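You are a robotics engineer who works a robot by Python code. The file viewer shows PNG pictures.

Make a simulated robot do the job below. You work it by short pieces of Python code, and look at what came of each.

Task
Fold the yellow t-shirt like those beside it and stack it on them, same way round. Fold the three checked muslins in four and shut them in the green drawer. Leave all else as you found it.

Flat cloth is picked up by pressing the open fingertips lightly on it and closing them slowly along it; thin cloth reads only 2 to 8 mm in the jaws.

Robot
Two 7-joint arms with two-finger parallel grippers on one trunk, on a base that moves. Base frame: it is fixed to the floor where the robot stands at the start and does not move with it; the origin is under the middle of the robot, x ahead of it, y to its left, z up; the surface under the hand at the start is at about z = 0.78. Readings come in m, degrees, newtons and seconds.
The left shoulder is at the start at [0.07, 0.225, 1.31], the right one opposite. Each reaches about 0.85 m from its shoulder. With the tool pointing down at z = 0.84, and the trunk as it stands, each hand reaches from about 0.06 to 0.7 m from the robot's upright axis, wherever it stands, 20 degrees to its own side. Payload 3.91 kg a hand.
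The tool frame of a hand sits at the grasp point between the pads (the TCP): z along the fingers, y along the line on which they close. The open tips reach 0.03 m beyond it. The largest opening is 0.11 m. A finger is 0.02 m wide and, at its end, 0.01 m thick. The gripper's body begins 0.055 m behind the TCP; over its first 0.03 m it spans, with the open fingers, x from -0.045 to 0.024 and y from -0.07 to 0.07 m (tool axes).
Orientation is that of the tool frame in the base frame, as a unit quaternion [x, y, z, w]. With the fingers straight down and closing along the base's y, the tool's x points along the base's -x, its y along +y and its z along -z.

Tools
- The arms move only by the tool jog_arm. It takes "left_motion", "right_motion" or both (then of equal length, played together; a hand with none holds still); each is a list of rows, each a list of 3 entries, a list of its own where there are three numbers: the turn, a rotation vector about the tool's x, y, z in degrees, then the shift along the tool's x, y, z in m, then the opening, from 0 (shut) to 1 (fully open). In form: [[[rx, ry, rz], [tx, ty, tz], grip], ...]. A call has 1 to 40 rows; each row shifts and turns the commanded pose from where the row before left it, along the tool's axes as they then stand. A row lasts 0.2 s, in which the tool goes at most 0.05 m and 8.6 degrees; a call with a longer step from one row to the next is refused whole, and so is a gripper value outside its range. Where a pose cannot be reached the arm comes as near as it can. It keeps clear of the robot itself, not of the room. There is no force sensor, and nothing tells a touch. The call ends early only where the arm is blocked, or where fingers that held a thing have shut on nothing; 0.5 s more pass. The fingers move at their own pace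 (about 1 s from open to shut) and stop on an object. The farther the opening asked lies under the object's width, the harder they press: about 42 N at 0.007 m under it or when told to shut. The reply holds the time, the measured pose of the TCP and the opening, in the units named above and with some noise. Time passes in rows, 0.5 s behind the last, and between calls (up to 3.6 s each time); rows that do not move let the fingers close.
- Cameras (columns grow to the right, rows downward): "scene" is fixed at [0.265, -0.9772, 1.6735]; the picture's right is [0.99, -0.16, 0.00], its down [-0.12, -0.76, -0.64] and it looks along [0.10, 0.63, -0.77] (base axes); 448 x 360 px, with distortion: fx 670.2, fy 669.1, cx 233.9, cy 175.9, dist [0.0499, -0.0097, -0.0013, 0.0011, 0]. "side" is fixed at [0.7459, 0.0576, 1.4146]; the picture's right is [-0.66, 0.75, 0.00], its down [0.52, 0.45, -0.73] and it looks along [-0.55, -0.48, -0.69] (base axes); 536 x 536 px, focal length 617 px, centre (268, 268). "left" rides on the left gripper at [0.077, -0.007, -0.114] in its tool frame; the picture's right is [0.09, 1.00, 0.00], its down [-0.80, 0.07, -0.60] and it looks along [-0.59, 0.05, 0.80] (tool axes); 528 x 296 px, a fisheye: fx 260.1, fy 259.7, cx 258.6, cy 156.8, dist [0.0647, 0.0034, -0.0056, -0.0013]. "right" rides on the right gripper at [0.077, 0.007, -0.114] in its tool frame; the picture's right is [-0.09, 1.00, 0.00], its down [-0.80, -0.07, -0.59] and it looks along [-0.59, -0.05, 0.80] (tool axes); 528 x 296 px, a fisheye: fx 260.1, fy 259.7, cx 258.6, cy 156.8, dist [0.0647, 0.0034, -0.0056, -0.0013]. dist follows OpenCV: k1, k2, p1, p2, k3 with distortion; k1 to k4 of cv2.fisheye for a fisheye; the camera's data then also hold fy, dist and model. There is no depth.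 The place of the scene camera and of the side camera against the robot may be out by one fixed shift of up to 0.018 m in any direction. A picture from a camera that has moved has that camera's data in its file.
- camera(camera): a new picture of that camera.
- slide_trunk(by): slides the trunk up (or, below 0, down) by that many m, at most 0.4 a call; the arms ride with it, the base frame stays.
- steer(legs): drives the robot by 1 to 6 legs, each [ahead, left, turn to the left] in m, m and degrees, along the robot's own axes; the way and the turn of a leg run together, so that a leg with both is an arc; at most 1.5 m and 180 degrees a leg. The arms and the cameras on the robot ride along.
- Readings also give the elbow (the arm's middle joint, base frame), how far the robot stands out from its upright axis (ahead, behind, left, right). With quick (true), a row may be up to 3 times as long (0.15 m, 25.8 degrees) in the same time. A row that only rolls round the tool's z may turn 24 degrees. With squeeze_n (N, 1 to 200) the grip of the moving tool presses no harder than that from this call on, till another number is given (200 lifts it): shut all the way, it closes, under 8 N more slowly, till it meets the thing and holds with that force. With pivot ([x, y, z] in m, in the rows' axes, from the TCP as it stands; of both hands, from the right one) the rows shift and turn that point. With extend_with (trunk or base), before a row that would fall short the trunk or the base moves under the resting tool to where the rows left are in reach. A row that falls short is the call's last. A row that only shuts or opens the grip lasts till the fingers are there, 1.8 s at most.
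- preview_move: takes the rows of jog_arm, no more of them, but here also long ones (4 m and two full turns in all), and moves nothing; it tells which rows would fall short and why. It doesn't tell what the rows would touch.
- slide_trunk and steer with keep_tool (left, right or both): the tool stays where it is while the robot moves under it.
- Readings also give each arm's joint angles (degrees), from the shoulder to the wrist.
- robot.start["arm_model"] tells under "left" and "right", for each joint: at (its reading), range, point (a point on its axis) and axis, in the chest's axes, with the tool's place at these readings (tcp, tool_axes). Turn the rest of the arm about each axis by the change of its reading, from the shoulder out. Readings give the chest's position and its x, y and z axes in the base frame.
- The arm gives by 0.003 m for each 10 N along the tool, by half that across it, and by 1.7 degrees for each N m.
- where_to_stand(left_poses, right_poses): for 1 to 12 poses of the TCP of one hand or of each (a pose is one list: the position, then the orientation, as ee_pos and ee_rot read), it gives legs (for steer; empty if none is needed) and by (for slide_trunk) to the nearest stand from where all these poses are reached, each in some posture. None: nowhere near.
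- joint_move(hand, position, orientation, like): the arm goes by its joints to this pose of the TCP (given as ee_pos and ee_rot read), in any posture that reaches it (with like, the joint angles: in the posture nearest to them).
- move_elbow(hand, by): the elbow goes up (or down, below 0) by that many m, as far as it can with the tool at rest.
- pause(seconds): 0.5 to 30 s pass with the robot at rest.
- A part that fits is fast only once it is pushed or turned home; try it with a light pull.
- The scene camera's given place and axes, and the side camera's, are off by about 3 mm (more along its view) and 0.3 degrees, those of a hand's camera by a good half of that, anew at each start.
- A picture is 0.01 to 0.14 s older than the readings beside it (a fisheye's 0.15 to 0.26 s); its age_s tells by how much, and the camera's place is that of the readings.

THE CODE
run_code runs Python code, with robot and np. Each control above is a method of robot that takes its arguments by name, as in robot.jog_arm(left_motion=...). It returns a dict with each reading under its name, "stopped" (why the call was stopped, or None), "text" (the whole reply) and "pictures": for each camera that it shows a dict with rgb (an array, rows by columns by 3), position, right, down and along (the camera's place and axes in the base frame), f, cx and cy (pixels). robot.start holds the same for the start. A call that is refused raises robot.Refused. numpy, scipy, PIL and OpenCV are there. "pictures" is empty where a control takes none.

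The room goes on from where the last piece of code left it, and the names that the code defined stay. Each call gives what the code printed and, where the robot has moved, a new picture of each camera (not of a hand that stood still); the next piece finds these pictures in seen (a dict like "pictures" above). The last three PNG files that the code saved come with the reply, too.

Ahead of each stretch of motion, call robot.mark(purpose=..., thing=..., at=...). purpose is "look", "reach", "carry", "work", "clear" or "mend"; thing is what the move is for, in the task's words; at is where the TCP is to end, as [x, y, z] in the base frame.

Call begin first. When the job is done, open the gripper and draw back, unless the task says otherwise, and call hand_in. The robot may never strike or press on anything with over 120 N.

Request:
begin()

```text
The code runs in /workdir/runs/start0.
clock: 0.0
left_ee_pos: [0.3753, -0.0016, 0.9439]
left_ee_rot: [0.001, 1.0, 0.001, -0.001]
left_gripper_width: 0.11
left_joint angles: [2.7, -2.1, -36.3, 109.8, -0.4, -113.1, 36.7]
left_elbow: [0.1, 0.202, 1.011]
right_ee_pos: [0.3649, -0.51, 1.0214]
right_ee_rot: [0.001, 1.0, 0.001, 0.0]
right_gripper_width: 0.11
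right_joint angles: [-6.7, 112.4, -17.6, 104.6, -60.5, 15.4, 106.6]
right_elbow: [0.102, -0.505, 1.415]
trunk travel left (down, up): [-0.805, 0.135]
robot x, y, heading: [-0.0028, 0.0013, -0.1]
stands out: [0.43, 0.26, 0.29, 0.58]
chest position: [0.0035, -0.003, 1.3095]
chest axes: [[1.0, 0.0, -0.0026], [0.0, 1.0, 0.0023], [0.0026, -0.0023, 1.0]]
at 0 s; pictures: scene, right, left, side
```

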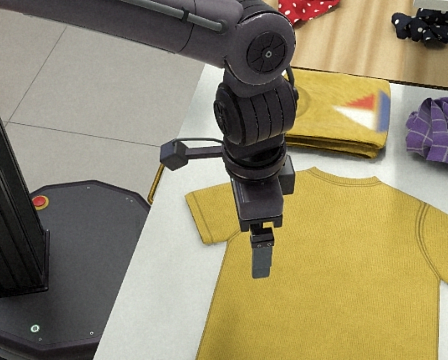

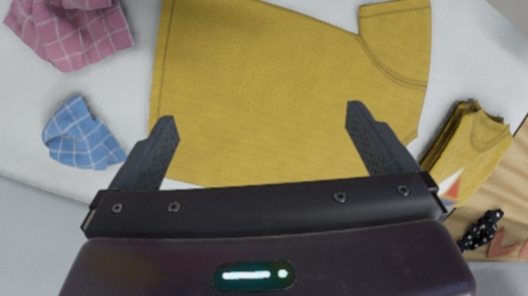

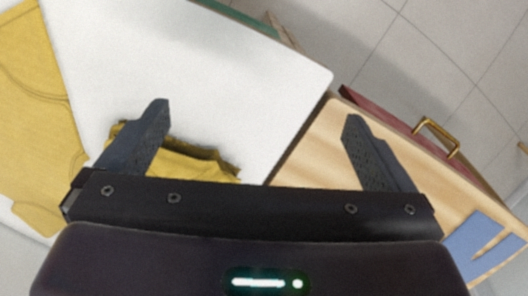

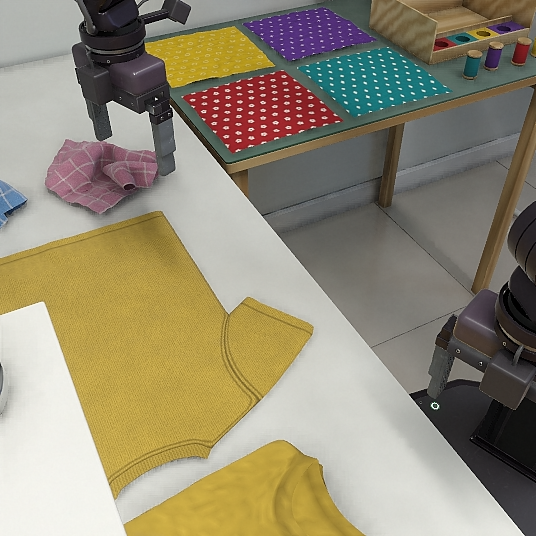

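```python
import numpy as np, cv2, json
from PIL import Image
S=robot.start
print(S.keys())
for k,v in S.items():
    if k not in('pictures','text'): print(k, v)
for n,p in S['pictures'].items():
    print(n,{k:(v if k!='rgb' else v.shape) for k,v in p.items()})
def up(p,name,s=3,box=None):
    im=p['rgb'] if isinstance(p,dict) else p
    im=np.asarray(im)
    if box: im=im[box[1]:box[3],box[0]:box[2]]
    Image.fromarray(im).resize((im.shape[1]*s,im.shape[0]*s),Image.BICUBIC).save(name)
up(S['pictures']['scene'],'a.png',3)
up(S['pictures']['side'],'b.png',2)
up(S['pictures']['right'],'c.png',3)
print([m for m in dir(robot) if not m.startswith('_')])
```

```text
dict_keys(['stopped', 'text', 'clock', 'left_ee_pos', 'left_ee_rot', 'left_gripper_width', 'left_joint angles', 'left_elbow', 'right_ee_pos', 'right_ee_rot', 'right_gripper_width', 'right_joint angles', 'right_elbow', 'trunk travel left (down, up)', 'robot x, y, heading', 'stands out', 'chest position', 'chest axes', 'pictures', 'arm_model'])
stopped None
clock 0.0
left_ee_pos [0.3753, -0.0016, 0.9439]
left_ee_rot [0.001, 1.0, 0.001, -0.001]
left_gripper_width 0.11
left_joint angles [2.7, -2.1, -36.3, 109.8, -0.4, -113.1, 36.7]
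left_elbow [0.1, 0.202, 1.011]
right_ee_pos [0.3649, -0.51, 1.0214]
right_ee_rot [0.001, 1.0, 0.001, 0.0]
right_gripper_width 0.11
right_joint angles [-6.7, 112.4, -17.6, 104.6, -60.5, 15.4, 106.6]
right_elbow [0.102, -0.505, 1.415]
trunk travel left (down, up) [-0.805, 0.135]
robot x, y, heading [-0.0028, 0.0013, -0.1]
stands out [0.43, 0.26, 0.29, 0.58]
chest position [0.0035, -0.003, 1.3095]
chest axes [[1.0, 0.0, -0.0026], [0.0, 1.0, 0.0023], [0.0026, -0.0023, 1.0]]
arm_model {'left': {'at': [2.65, -2.14, -36.35, 109.84, -0.37, -113.11, 36.65], 'range': [[-66.0, 170.0], [-23.0, 147.0], [-147.0, 147.0], [2.0, 144.0], [-84.0, 84.0], [-115.0, 115.0], [-172.0, 172.0]], 'point': [[0.0665, 0.158, 0.0], [0.0665, 0.228, -0.0002], [0.0709, 0.2244, -0.09], [0.0973, 0.2043, -0.2983], [0.3143, 0.0446, -0.2033], [0.3694, 0.0035, -0.1734], [0.3697, 0.0033, -0.2284]], 'axis': [[0.0, -1.0, 0.0023], [0.9988, 0.0001, 0.0489], [-0.0489, 0.0396, 0.998], [-0.5934, -0.8049, 0.0029], [-0.3186, 0.2382, 0.9175], [-0.5982, -0.8014, 0.0003], [-0.0044, 0.0037, 1.0]], 'slides': [False, False, False, False, False, False, False], 'tcp': [0.3703, 0.0028, -0.3634], 'tool_axes': [[-1.0, 0.0015, -0.0044], [0.0015, 1.0, -0.0037], [0.0044, -0.0037, -1.0]]}, 'right': {'at': [-6.75, 112.37, -17.6, 104.63, -60.53, 15.43, 106.64], 'range': [[-66.0, 170.0], [-23.0, 147.0], [-147.0, 147.0], [2.0, 144.0], [-84.0, 84.0], [-115.0, 115.0], [-172.0, 172.0]], 'point': [[0.0665, -0.152, 0.0007], [0.0665, -0.222, 0.0009], [0.0705, -0.3051, 0.0351], [0.0979, -0.5015, 0.1072], [0.3525, -0.4854, -0.0215], [0.3586, -0.5047, -0.0937], [0.3588, -0.5049, -0.1487]], 'axis': [[0.0, -1.0, 0.0023], [-0.9934, 0.0003, 0.1148], [0.0437, -0.9239, 0.3801], [0.4015, 0.3647, 0.8401], [0.2734, -0.9232, 0.2701], [0.9585, 0.2849, 0.0037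], [0.0048, -0.003, -1.0]], 'slides': [False, False, False, False, False, False, False], 'tcp': [0.3595, -0.5053, -0.2837], 'tool_axes': [[-1.0, 0.0015, -0.0048], [0.0015, 1.0, -0.003], [0.0048, -0.003, -1.0]]}}
scene {'position': array([ 0.265 , -0.9772,  1.6735]), 'right': array([ 0.9876, -0.157 ,  0.    ]), 'down': array([-0.1204, -0.7571, -0.6421]), 'along': array([ 0.1008,  0.6341, -0.7666]), 'f': 670.2, 'cx': 233.9, 'cy': 175.9, 'fy': 669.1, 'dist': array([ 0.0499, -0.0097, -0.0013,  0.0011,  0.    ]), 'model': 'radial', 'age_s': 0.03, 'rgb': (360, 448, 3)}
right {'position': array([ 0.2875, -0.504 ,  1.1355]), 'right': array([0.0901, 0.9959, 0.    ]), 'down': array([ 0.8013, -0.0725,  0.5939]), 'along': array([ 0.5914, -0.0534, -0.8046]), 'f': 260.1, 'cx': 258.6, 'cy': 156.8, 'fy': 259.7, 'dist': array([ 0.0647,  0.0034, -0.0056, -0.0013]), 'model': 'fisheye', 'age_s': 0.203, 'rgb': (296, 528, 3)}
left {'position': array([ 0.2975, -0.0091,  1.0589]), 'right': array([-8.600e-02,  9.962e-01, -2.000e-04]), 'down': array([0.8018, 0.0694, 0.5936]), 'along': array([ 0.5914,  0.0509, -0.8049]), 'f': 260.1, 'cx': 258.6, 'cy': 156.8, 'fy': 259.7, 'dist': array([ 0.0647,  0.0034, -0.0056, -0.0013]), 'model': 'fisheye', 'age_s': 0.17, 'rgb': (296, 528, 3)}
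side {'position': array([0.7459, 0.0576, 1.4146]), 'right': array([-0.6566,  0.7542,  0.    ]), 'down': array([ 0.5174,  0.4504, -0.7277]), 'along': array([-0.5488, -0.4778, -0.6859]), 'f': 616.9, 'cx': 268.0, 'cy': 268.0, 'age_s': 0.056, 'rgb': (536, 536, 3)}
['Refused', 'start']
at 0 s; pictures: a.png, b.png, c.png
```

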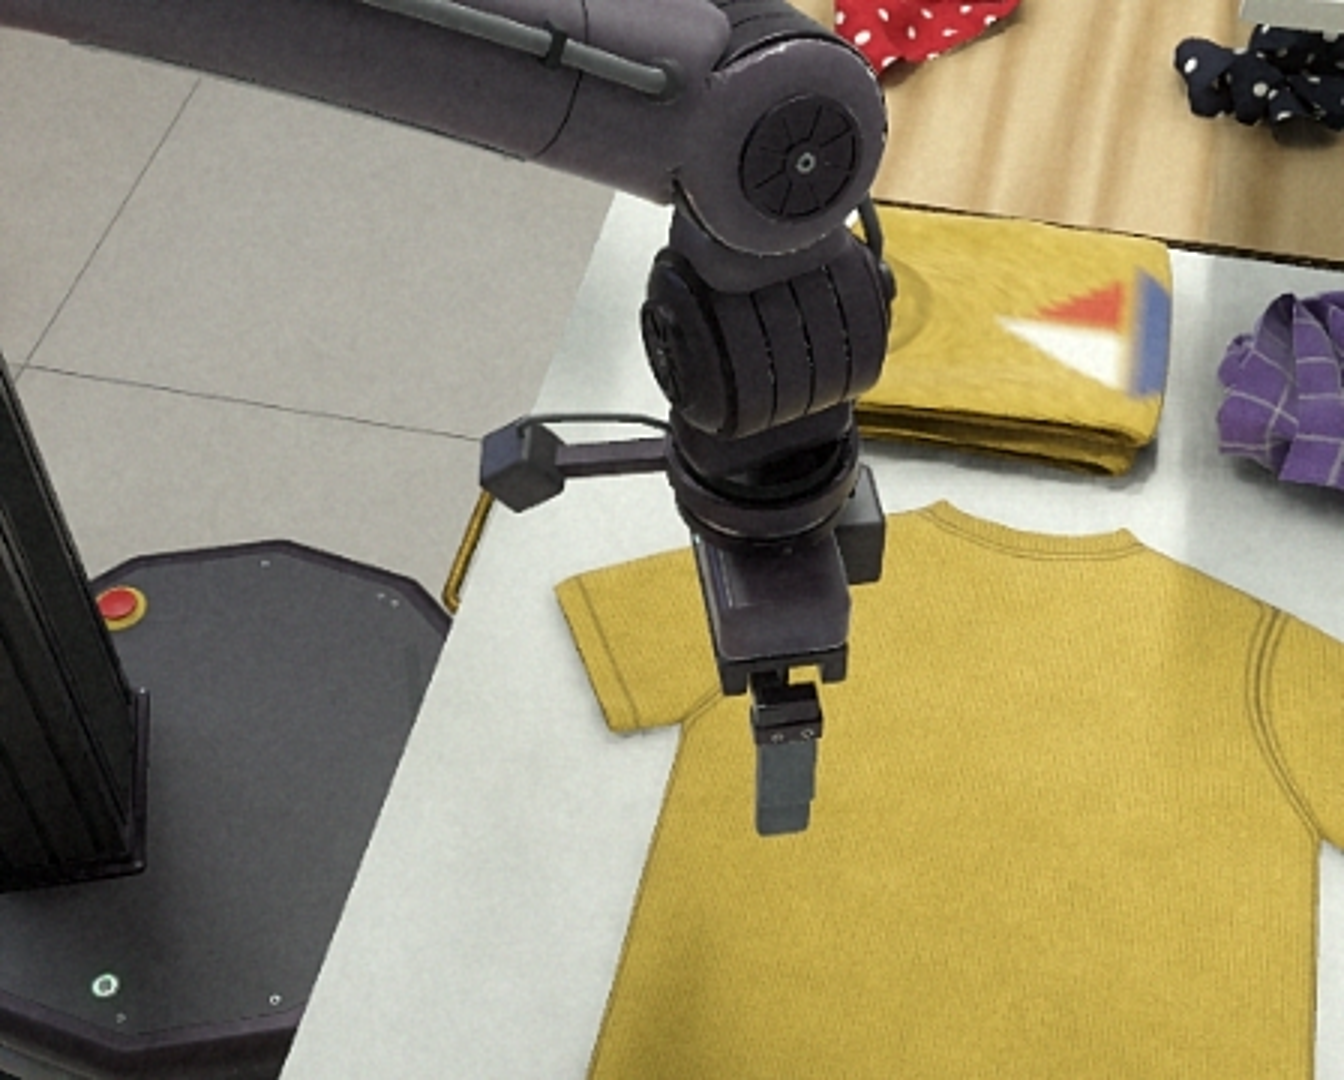

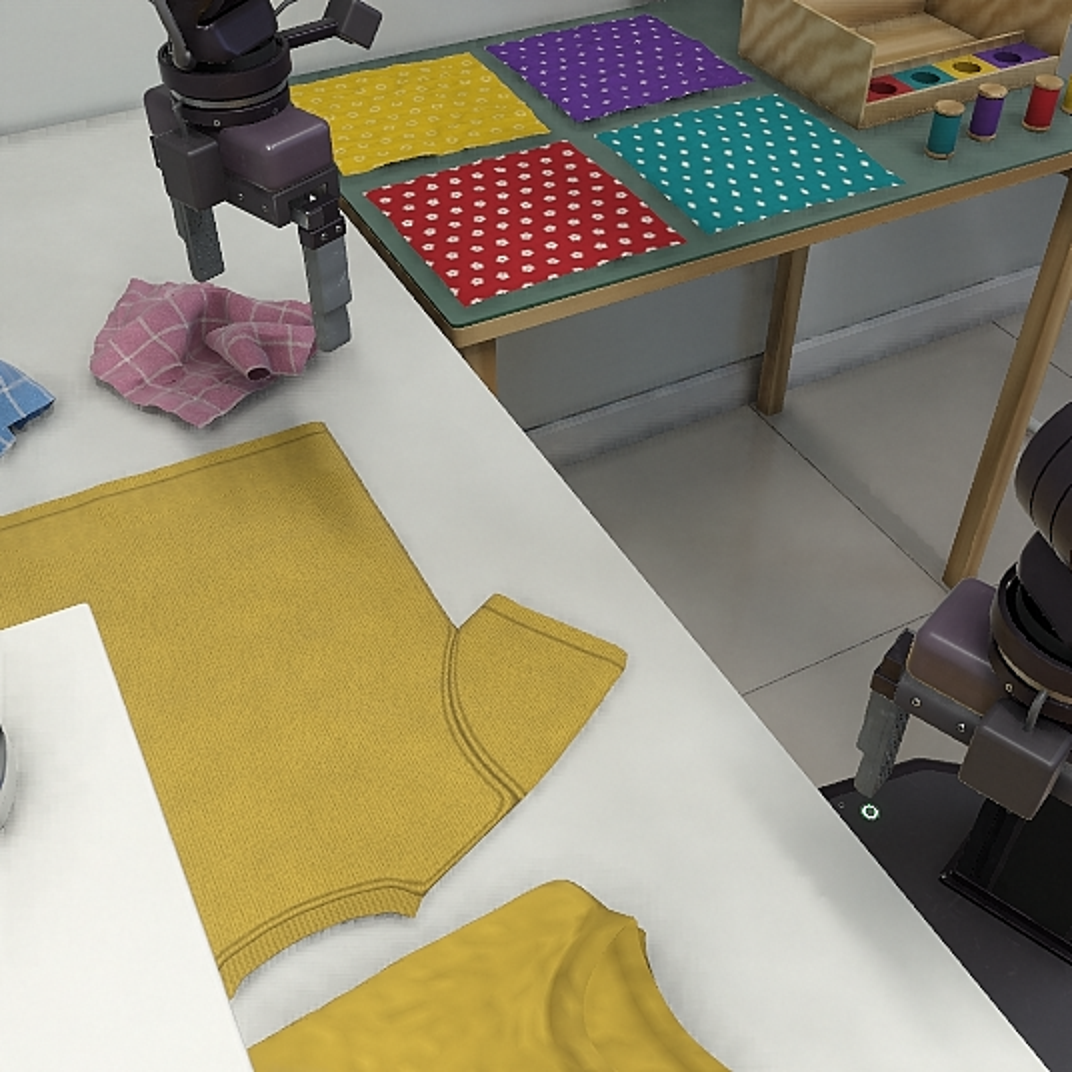

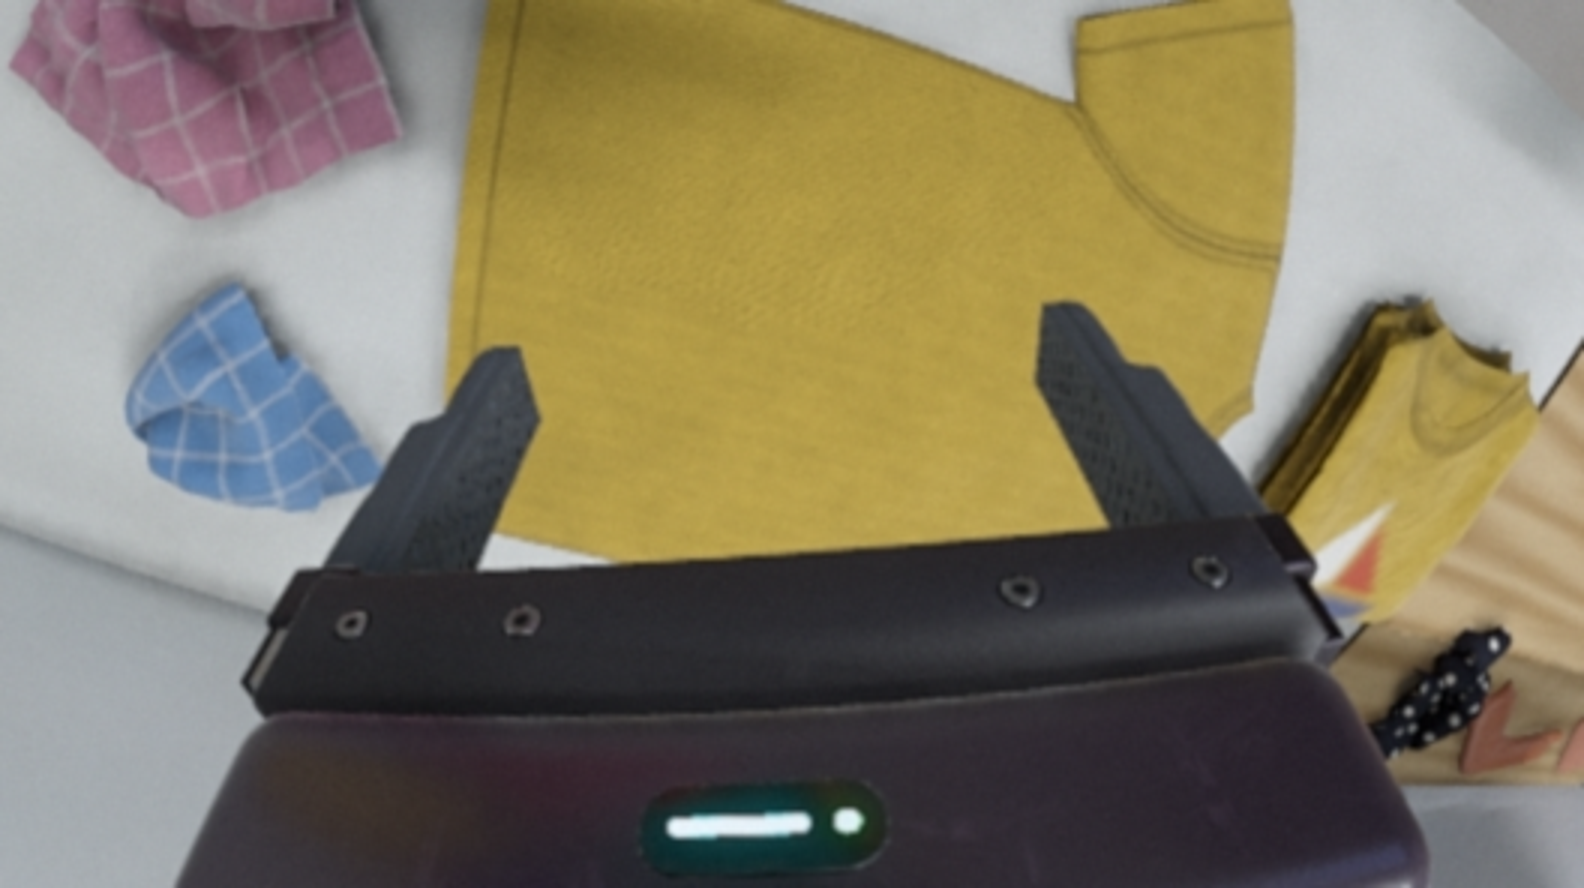

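```python
from scipy.spatial.transform import Rotation as R
from PIL import ImageDraw
def proj(p,X):
    X=np.asarray(X,float); d=X-np.asarray(p['position'])
    x=d@p['right']; y=d@p['down']; z=d@p['along']
    f=p['f']; fy=p.get('fy',f); m=p.get('model')
    if m=='fisheye':
        r=np.hypot(x,y); th=np.arctan2(r,z); k=p['dist']
        td=th*(1+k[0]*th**2+k[1]*th**4+k[2]*th**6+k[3]*th**8)
        s=td/np.maximum(r,1e-9); u=f*x*s+p['cx']; v=fy*y*s+p['cy']
        bad=th>1.35
    else:
        a=x/z;b=y/z
        bad=(z<=0.01)|(a*a+b*b>1.2)
        if m=='radial':
            k1,k2,p1,p2,k3=p['dist']; r2=a*a+b*b; g=1+k1*r2+k2*r2**2+k3*r2**3
            a,b=a*g+2*p1*a*b+p2*(r2+2*a*a), b*g+p1*(r2+2*b*b)+2*p2*a*b
        u=f*a+p['cx']; v=fy*b+p['cy']
    u=np.where(bad,-1e4,u); v=np.where(bad,-1e4,v)
    return np.stack([u,v],-1)
def ray(p,u,v):
    f=p['f']; fy=p.get('fy',f); m=p.get('model')
    K=np.array([[f,0,p['cx']],[0,fy,p['cy']],[0,0,1.]]); pt=np.array([[[u,v]]],float)
    if m=='fisheye':
        a=(u-p['cx'])/f; b=(v-p['cy'])/fy; td=np.hypot(a,b); k=p['dist']; th=td
        for i in range(30): th=td/(1+k[0]*th**2+k[1]*th**4+k[2]*th**6+k[3]*th**8)
        c=np.array([a/max(td,1e-9)*np.sin(th),b/max(td,1e-9)*np.sin(th),np.cos(th)])
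    elif m=='radial':
        a,b=cv2.undistortPoints(pt,K,np.array(p['dist']))[0,0]; c=np.array([a,b,1])
    else: c=np.array([(u-p['cx'])/f,(v-p['cy'])/fy,1])
    d=c[0]*np.array(p['right'])+c[1]*np.array(p['down'])+c[2]*np.array(p['along'])
    return d/np.linalg.norm(d)
def hit(p,u,v,z=0.78):
    d=ray(p,u,v); o=np.array(p['position']); return o+d*(z-o[2])/d[2]
def tri(obs):
    A=np.zeros((3,3));b=np.zeros(3)
    for p,u,v in obs:
        d=ray(p,u,v);M=np.eye(3)-np.outer(d,d);A+=M;b+=M@np.array(p['position'])
    X=np.linalg.solve(A,b)
    res=[np.linalg.norm(np.cross(ray(p,u,v),X-np.array(p['position']))) for p,u,v in obs]
    return X.round(4),np.round(res,4)
def ortho(p,name=None,xr=(0.1,1.0),yr=(-1.1,0.3),z=0.78,res=0.001,grid=0.1,marks=None):
    # image up = +x, image left = +y
    xs=np.arange(xr[1],xr[0],-res); ys=np.arange(yr[1],yr[0],-res)
    Y,X=np.meshgrid(ys,xs); P=np.stack([X,Y,np.full_like(X,z)],-1)
    uv=proj(p,P).astype(np.float32)
    im=cv2.remap(np.asarray(p['rgb']),uv[...,0],uv[...,1],cv2.INTER_CUBIC,borderValue=(0,0,0))
    if name is None and grid is None: return im
    I=Image.fromarray(im); D=ImageDraw.Draw(I,'RGBA')
    if grid:
        for x in np.arange(np.ceil(xr[0]/grid)*grid,xr[1]+1e-6,grid):
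            r=(xr[1]-x)/res; D.line([(0,r),(I.size[0],r)],fill=(0,255,255,90)); D.text((2,r+1),'%.2f'%x,fill=(255,0,0,255))
        for y in np.arange(np.ceil(yr[0]/grid)*grid,yr[1]+1e-6,grid):
            c=(yr[1]-y)/res; D.line([(c,0),(c,I.size[1])],fill=(0,255,255,90)); D.text((c+2,2),'%.2f'%y,fill=(255,0,0,255))
    for m in (marks or []):
        c=(yr[1]-m[1])/res; r=(xr[1]-m[0])/res; D.ellipse([c-3,r-3,c+3,r+3],outline=(255,0,0,255),width=2)
    if name: I.save(name)
    return I
P0=S['pictures']
ortho(P0['scene'],'a.png');ortho(P0['side'],'b.png');ortho(P0['right'],'c.png')
```

```text
at 0 s; pictures: a.png, b.png, c.png
```

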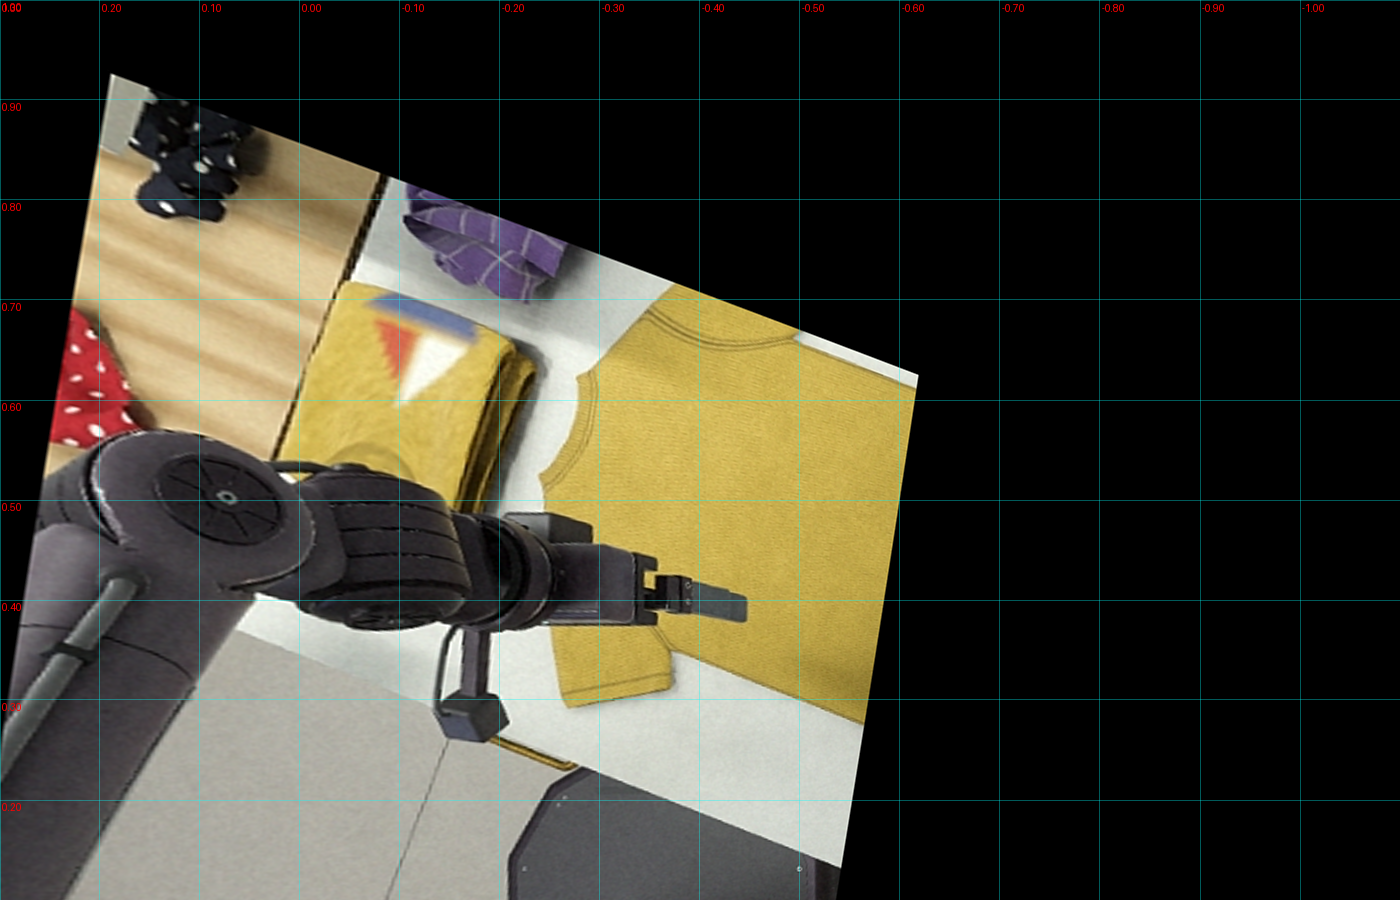

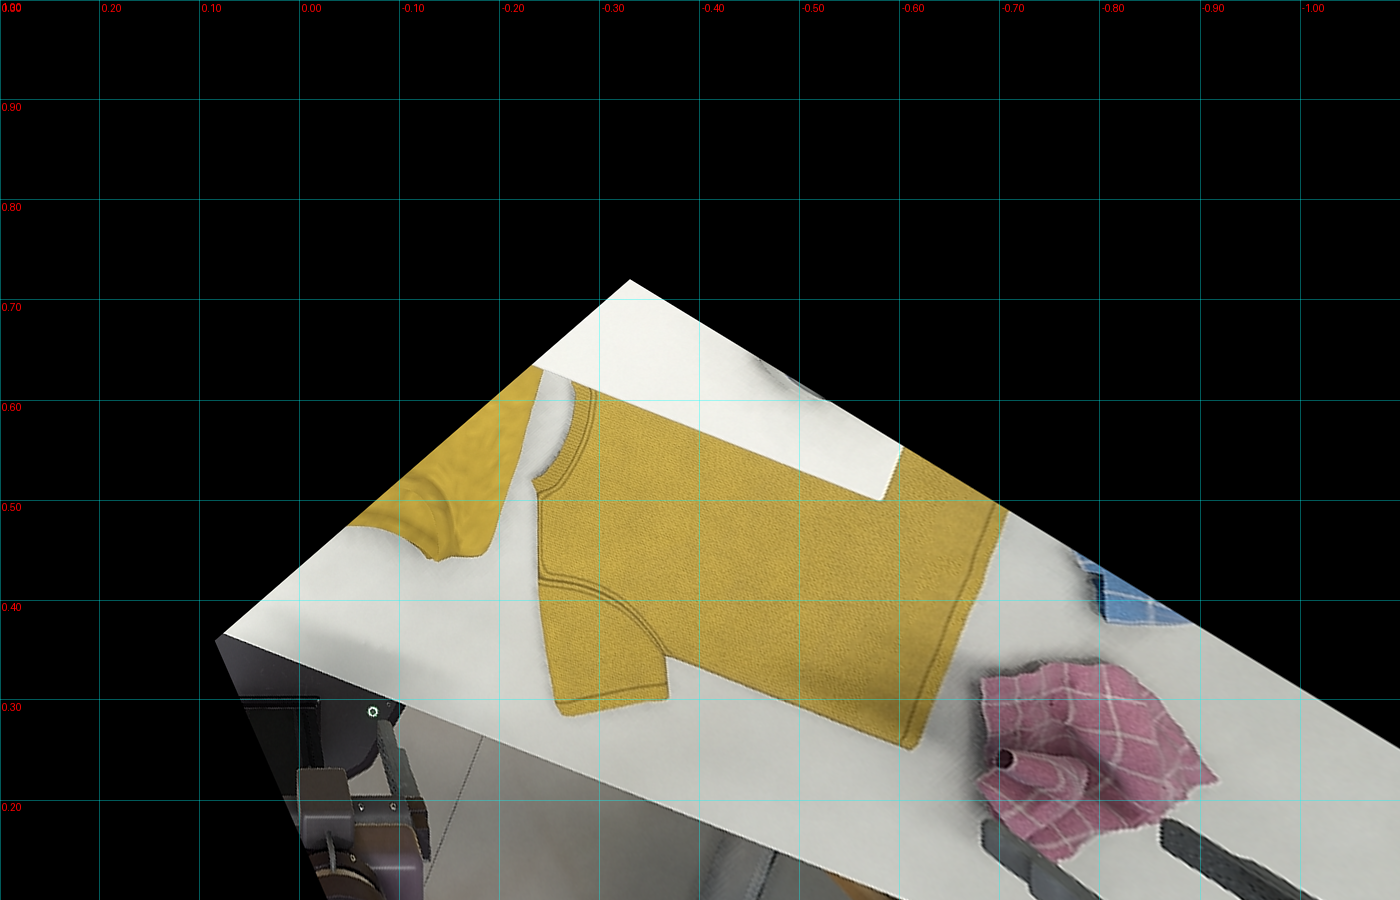

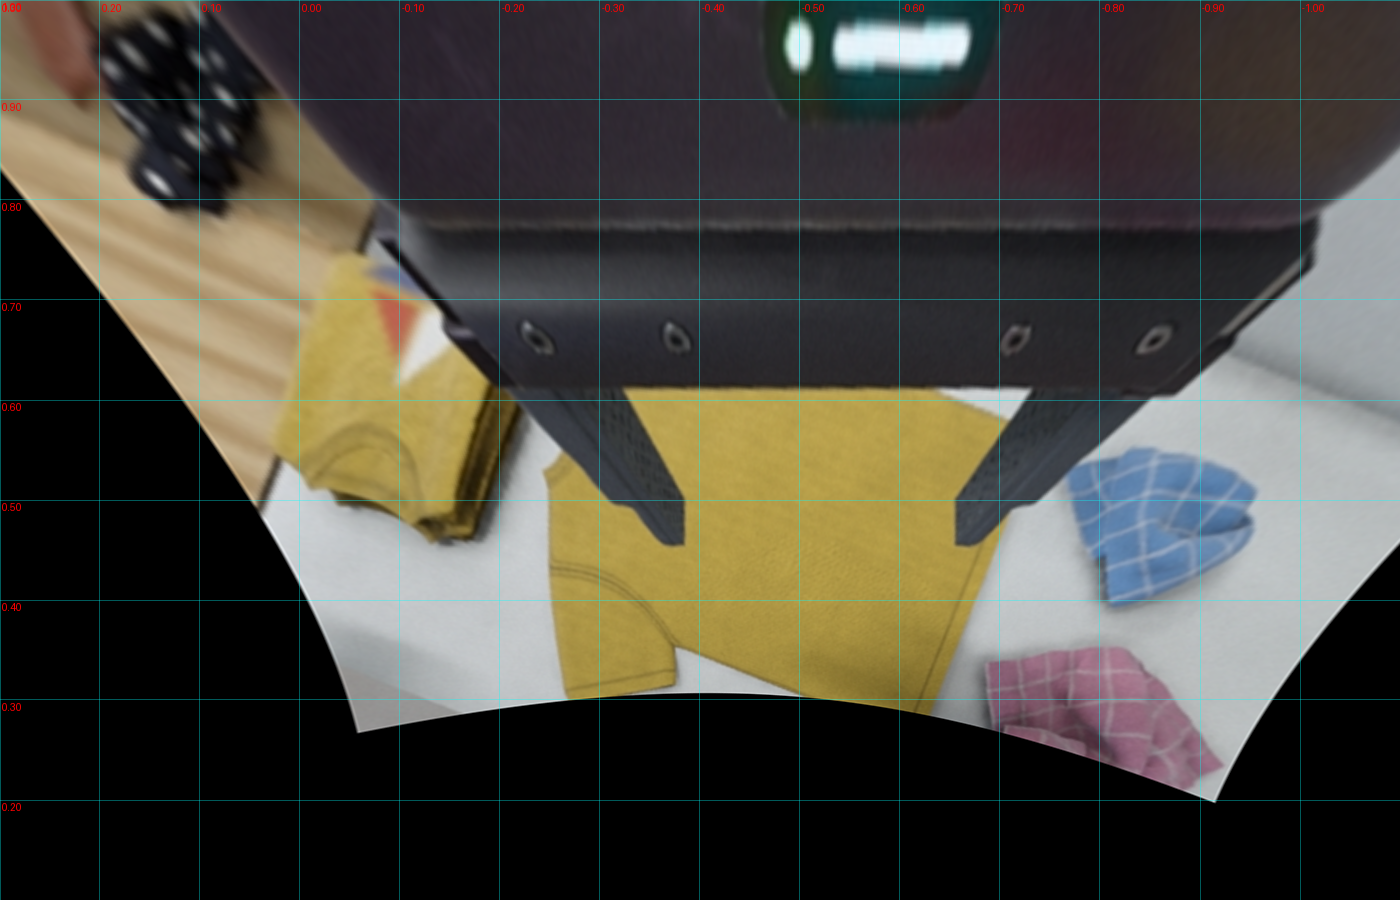

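```python
up(P0['left'],'a.png',3); ortho(P0['left'],'b.png',xr=(0,1.0),yr=(-0.7,0.7))
```

```text
at 0 s; pictures: a.png, b.png
```

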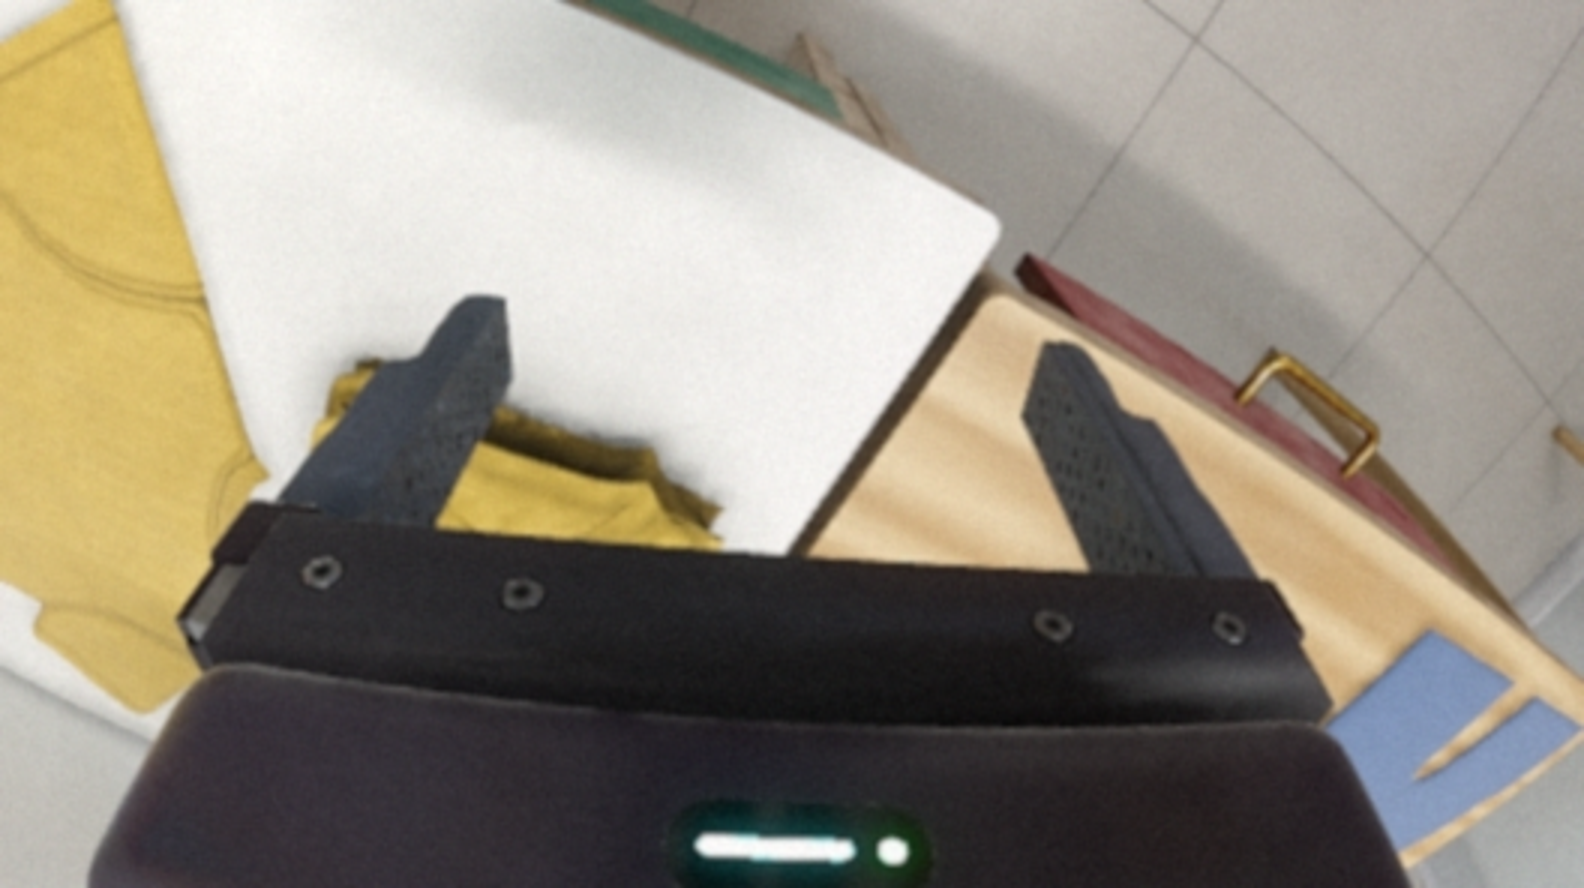

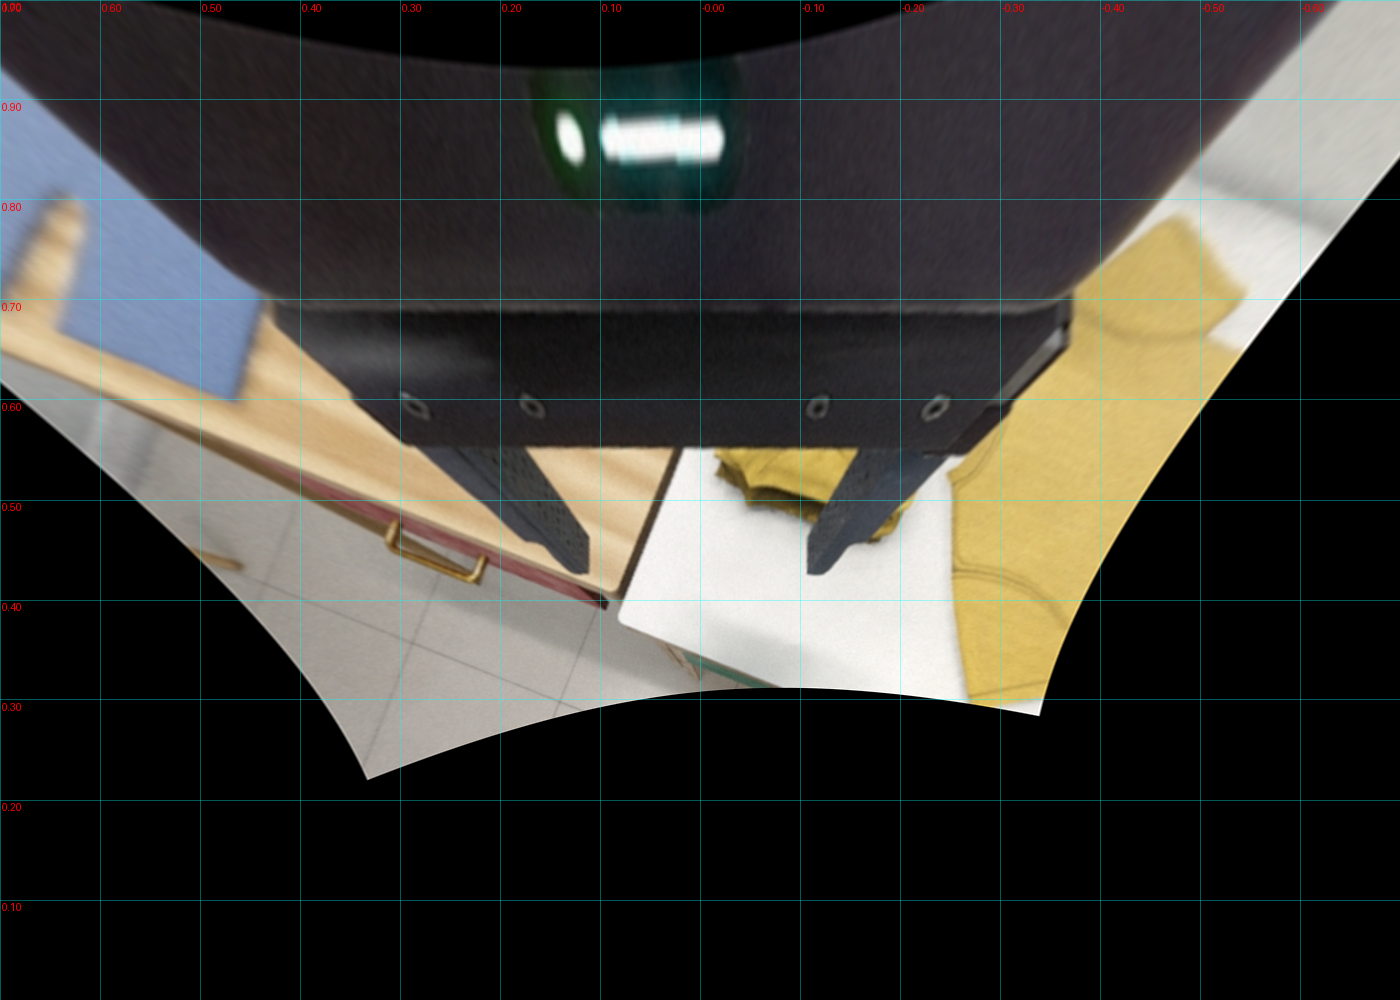

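```python
sc,sd,lf,rt=P0['scene'],P0['side'],P0['left'],P0['right']
print('shelf',tri([(sc,1241/3-.33,22/3-.33),(sd,88/2-.25,603/2-.25)]), tri([(sc,1241/3-.33,4/3-.33),(sd,88/2-.25,603/2-.25)]))
def q3(u,v): return (u+.5)/3-.5,(v+.5)/3-.5
def q2(u,v): return (u+.5)/2-.5,(v+.5)/2-.5
print('armpit',tri([(sc,*q3(682,723)),(sd,*q2(457,628))]),tri([(sc,*q3(682,723)),(rt,*q3(1076,103))]),tri([(sd,*q2(457,628)),(rt,*q3(1076,103))]))
print('collar',tri([(sc,*q3(944,500)),(sd,*q2(416,916))]),tri([(lf,*q3(270,474)),(rt,*q3(1253,410))]))
print('shoulder',tri([(lf,*q3(204,295)),(rt,*q3(1280,255))]))
print('sleeve',tri([(sc,*q3(612,732)),(sd,*q2(495,594))]),tri([(sc,*q3(612,732)),(rt,*q3(1078,17))]))
for u,v in[(612,195),(560,330),(445,640),(280,1075)]: print(hit(sc,*q3(u,v)))
for u,v in[(1045,1068),(820,790),(560,473),(460,350)]: print(hit(sd,*q2(u,v)))
for u,v in[(560,0),(840,128),(995,212)]: print(hit(lf,*q3(u,v)))
up(sc,'a.png',8,(340,0,448,90))
```

```text
shelf (array([ 0.629 , -0.2491,  1.1099]), array([0.0019, 0.0019])) (array([ 0.6305, -0.2433,  1.1153]), array([0.0012, 0.0012]))
armpit (array([ 0.3472, -0.3674,  0.7785]), array([0.0038, 0.0038])) (array([ 0.3502, -0.3789,  0.7928]), array([0.0013, 0.0013])) (array([ 0.3492, -0.3693,  0.7792]), array([0.0063, 0.0063]))
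collar (array([ 0.5223, -0.2337,  0.7771]), array([0.0048, 0.0048])) (array([ 0.5263, -0.2444,  0.7818]), array([0.0013, 0.0013]))
shoulder (array([ 0.4286, -0.2512,  0.7814]), array([0.0015, 0.0015]))
sleeve (array([ 0.3084, -0.3682,  0.7809]), array([0.0048, 0.0048])) (array([ 0.3127, -0.3791,  0.7927]), array([0.001, 0.001]))
[0.36824428 0.06074844 0.78      ]
[ 0.31920536 -0.0620988   0.78      ]
[ 0.22890225 -0.29528021  0.78      ]
[ 0.13329944 -0.53860094  0.78      ]
[0.36711072 0.07478396 0.78      ]
[ 0.29516621 -0.10341032  0.78      ]
[ 0.17052004 -0.41862404  0.78      ]
[ 0.09984378 -0.59545011  0.78      ]
[ 0.31286444 -0.08073584  0.78      ]
[0.35174726 0.01768486 0.78      ]
[0.37587913 0.07901162 0.78      ]
at 0 s; pictures: a.png
```

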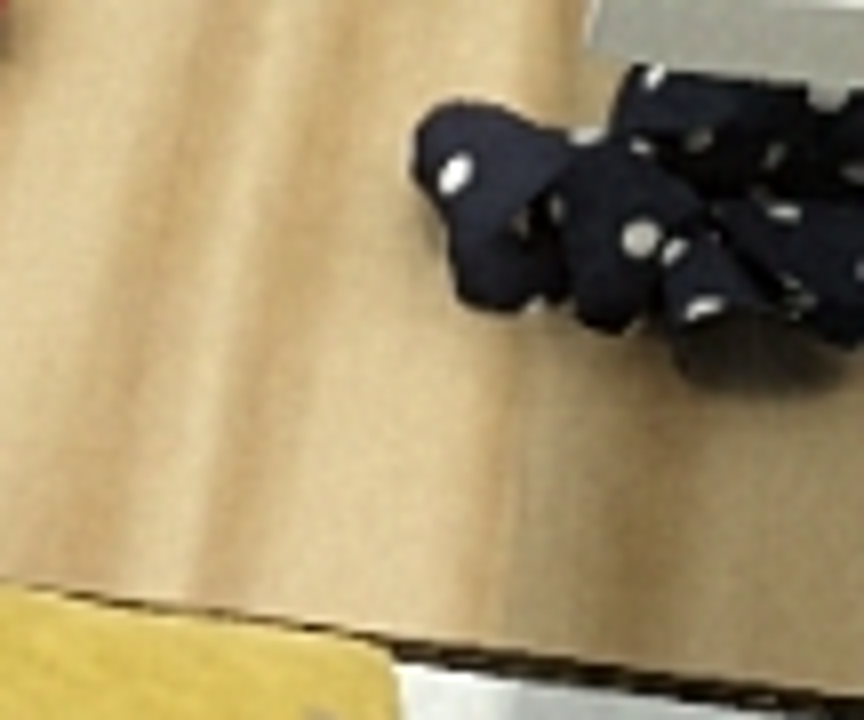

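```python
TH=np.radians(-21.5); O=np.array([0.378,0.083,0.]); EA=np.array([np.cos(TH),np.sin(TH),0]); EB=np.array([-np.sin(TH),np.cos(TH),0]); EZ=np.array([0,0,1.])
MT=np.stack([EA,EB,EZ],1)
def W(t): return np.asarray(t,float)@MT.T+O
def T(w): return (np.asarray(w,float)-O)@MT
def hT(p,u,v,z=0.781): return T(hit(p,u,v,z)).round(4)
def tmap(p,name=None,ar=(-0.1,0.65),br=(-1.1,0.1),z=0.781,res=0.001,grid=0.05,marks=None,raw=False):
    As=np.arange(ar[1],ar[0],-res); Bs=np.arange(br[1],br[0],-res)
    B,A=np.meshgrid(Bs,As); Pw=W(np.stack([A,B,np.full_like(A,z)],-1))
    uv=proj(p,Pw).astype(np.float32)
    im=cv2.remap(np.asarray(p['rgb']),uv[...,0],uv[...,1],cv2.INTER_CUBIC,borderValue=(0,0,0))
    if raw: return im
    I=Image.fromarray(im); D=ImageDraw.Draw(I,'RGBA')
    if grid:
        for x in np.arange(np.ceil(ar[0]/grid-1e-6)*grid,ar[1]+1e-6,grid):
            r=(ar[1]-x)/res; D.line([(0,r),(I.size[0],r)],fill=(0,255,255,70)); D.text((2,r+1),'%.2f'%x,fill=(255,0,0,255))
        for y in np.arange(np.ceil(br[0]/grid-1e-6)*grid,br[1]+1e-6,grid):
            c=(br[1]-y)/res; D.line([(c,0),(c,I.size[1])],fill=(0,255,255,70)); D.text((c+2,12),'%.2f'%y,fill=(255,0,0,255))
    for m in (marks or []):
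        c=(br[1]-m[1])/res; r=(ar[1]-m[0])/res; D.ellipse([c-4,r-4,c+4,r+4],outline=(255,0,0,255),width=2)
    if name: I.save(name)
    return I
def side_by(ims,name,vert=False):
    if vert:
        I=Image.new('RGB',(max(i.size[0] for i in ims),sum(i.size[1] for i in ims))); y=0
        for i in ims: I.paste(i,(0,y)); y+=i.size[1]
    else:
        I=Image.new('RGB',(sum(i.size[0] for i in ims),max(i.size[1] for i in ims))); x=0
        for i in ims: I.paste(i,(x,0)); x+=i.size[0]
    I.save(name)
tmap(sc,'a.png');tmap(sd,'b.png');tmap(rt,'c.png')
print('robot',T([0,0,0]),'shelf',T([0.63,-0.245,1.11]))
print('boat tip',tri([(sc,*q3(998,321)),(rt,*q3(1394,502))]))
print('stack collar R',tri([(sd,*q2(636,918)),(rt,*q3(1432,302))]),tri([(sd,*q2(645,932)),(rt,*q3(1445,328))]))
print('stack collar L',tri([(lf,*q3(722,543)),(rt,*q3(1527,372))]))
```

```text
robot [-0.32127824 -0.21576212  0.        ] shelf [ 0.35467763 -0.21281865  1.11      ]
boat tip (array([ 0.5798, -0.1374,  0.8188]), array([0.0011, 0.0011]))
stack collar R (array([ 0.4493, -0.1355,  0.7914]), array([0.0062, 0.0062])) (array([ 0.4596, -0.1254,  0.8007]), array([0.009, 0.009]))
stack collar L (array([ 0.5179, -0.0154,  0.7931]), array([0.0132, 0.0132]))
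at 0 s; pictures: a.png, b.png, c.png
```

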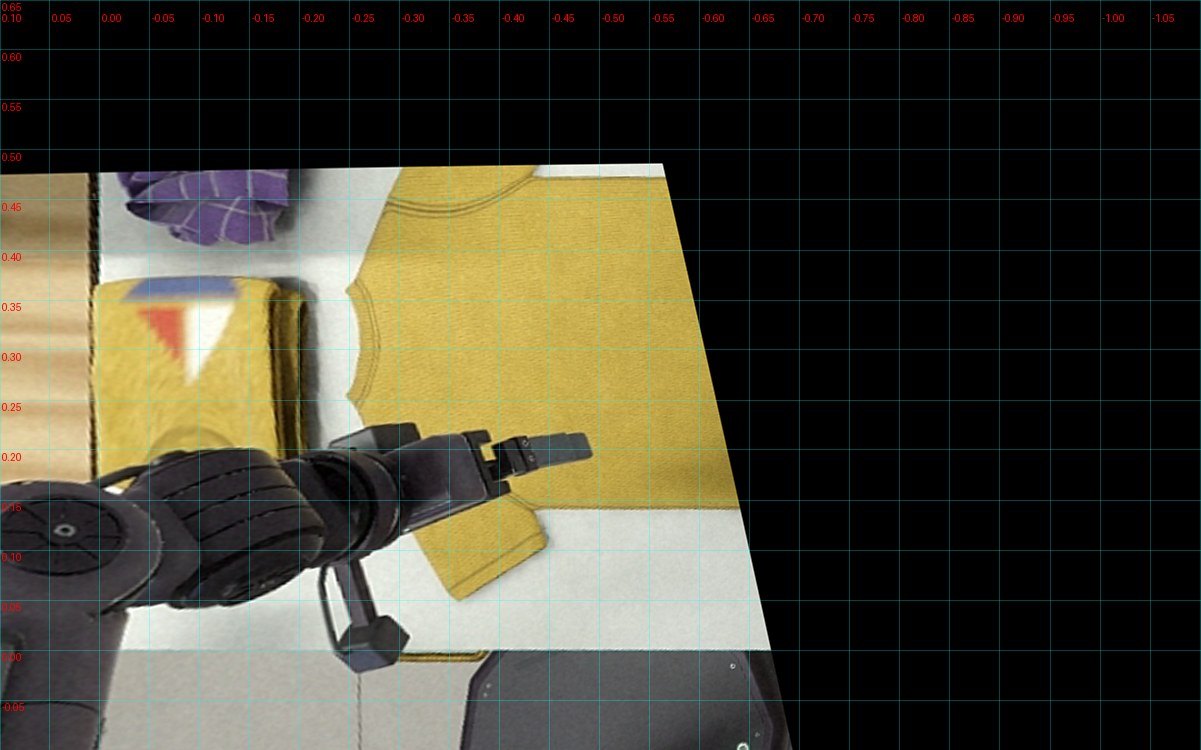

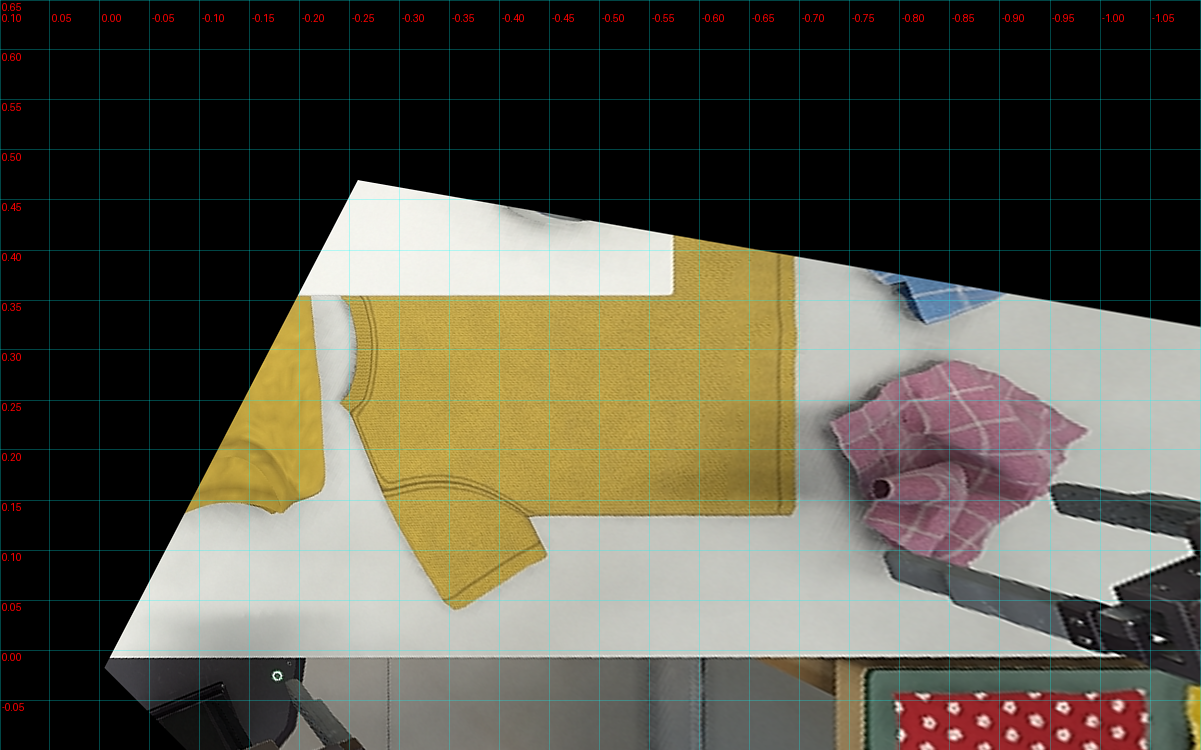

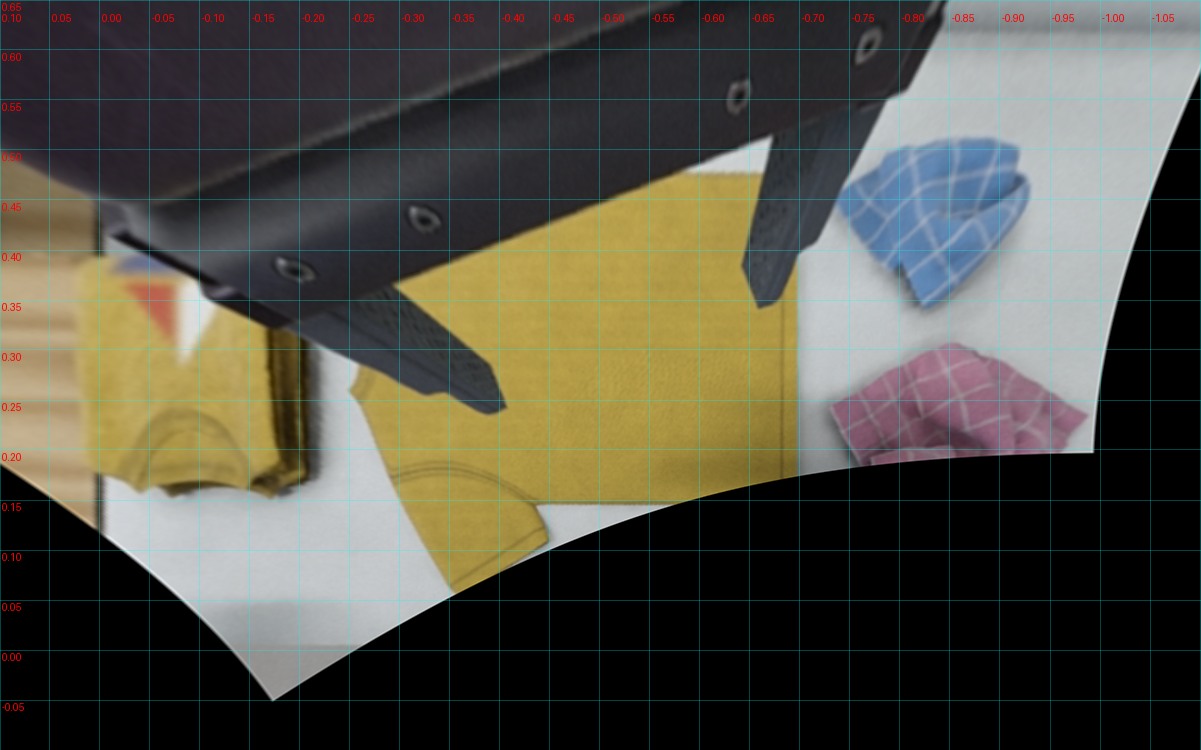

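```python
side_by([tmap(p,ar=(0.1,0.42),br=(-0.26,0.04),z=0.818,res=0.0006) for p in (sc,sd,rt)],'a.png')
up(sc,'b.png',8,(270,55,410,175)); up(rt,'c.png',8,(400,85,528,225))
```

```text
at 0 s; pictures: a.png, b.png, c.png
```

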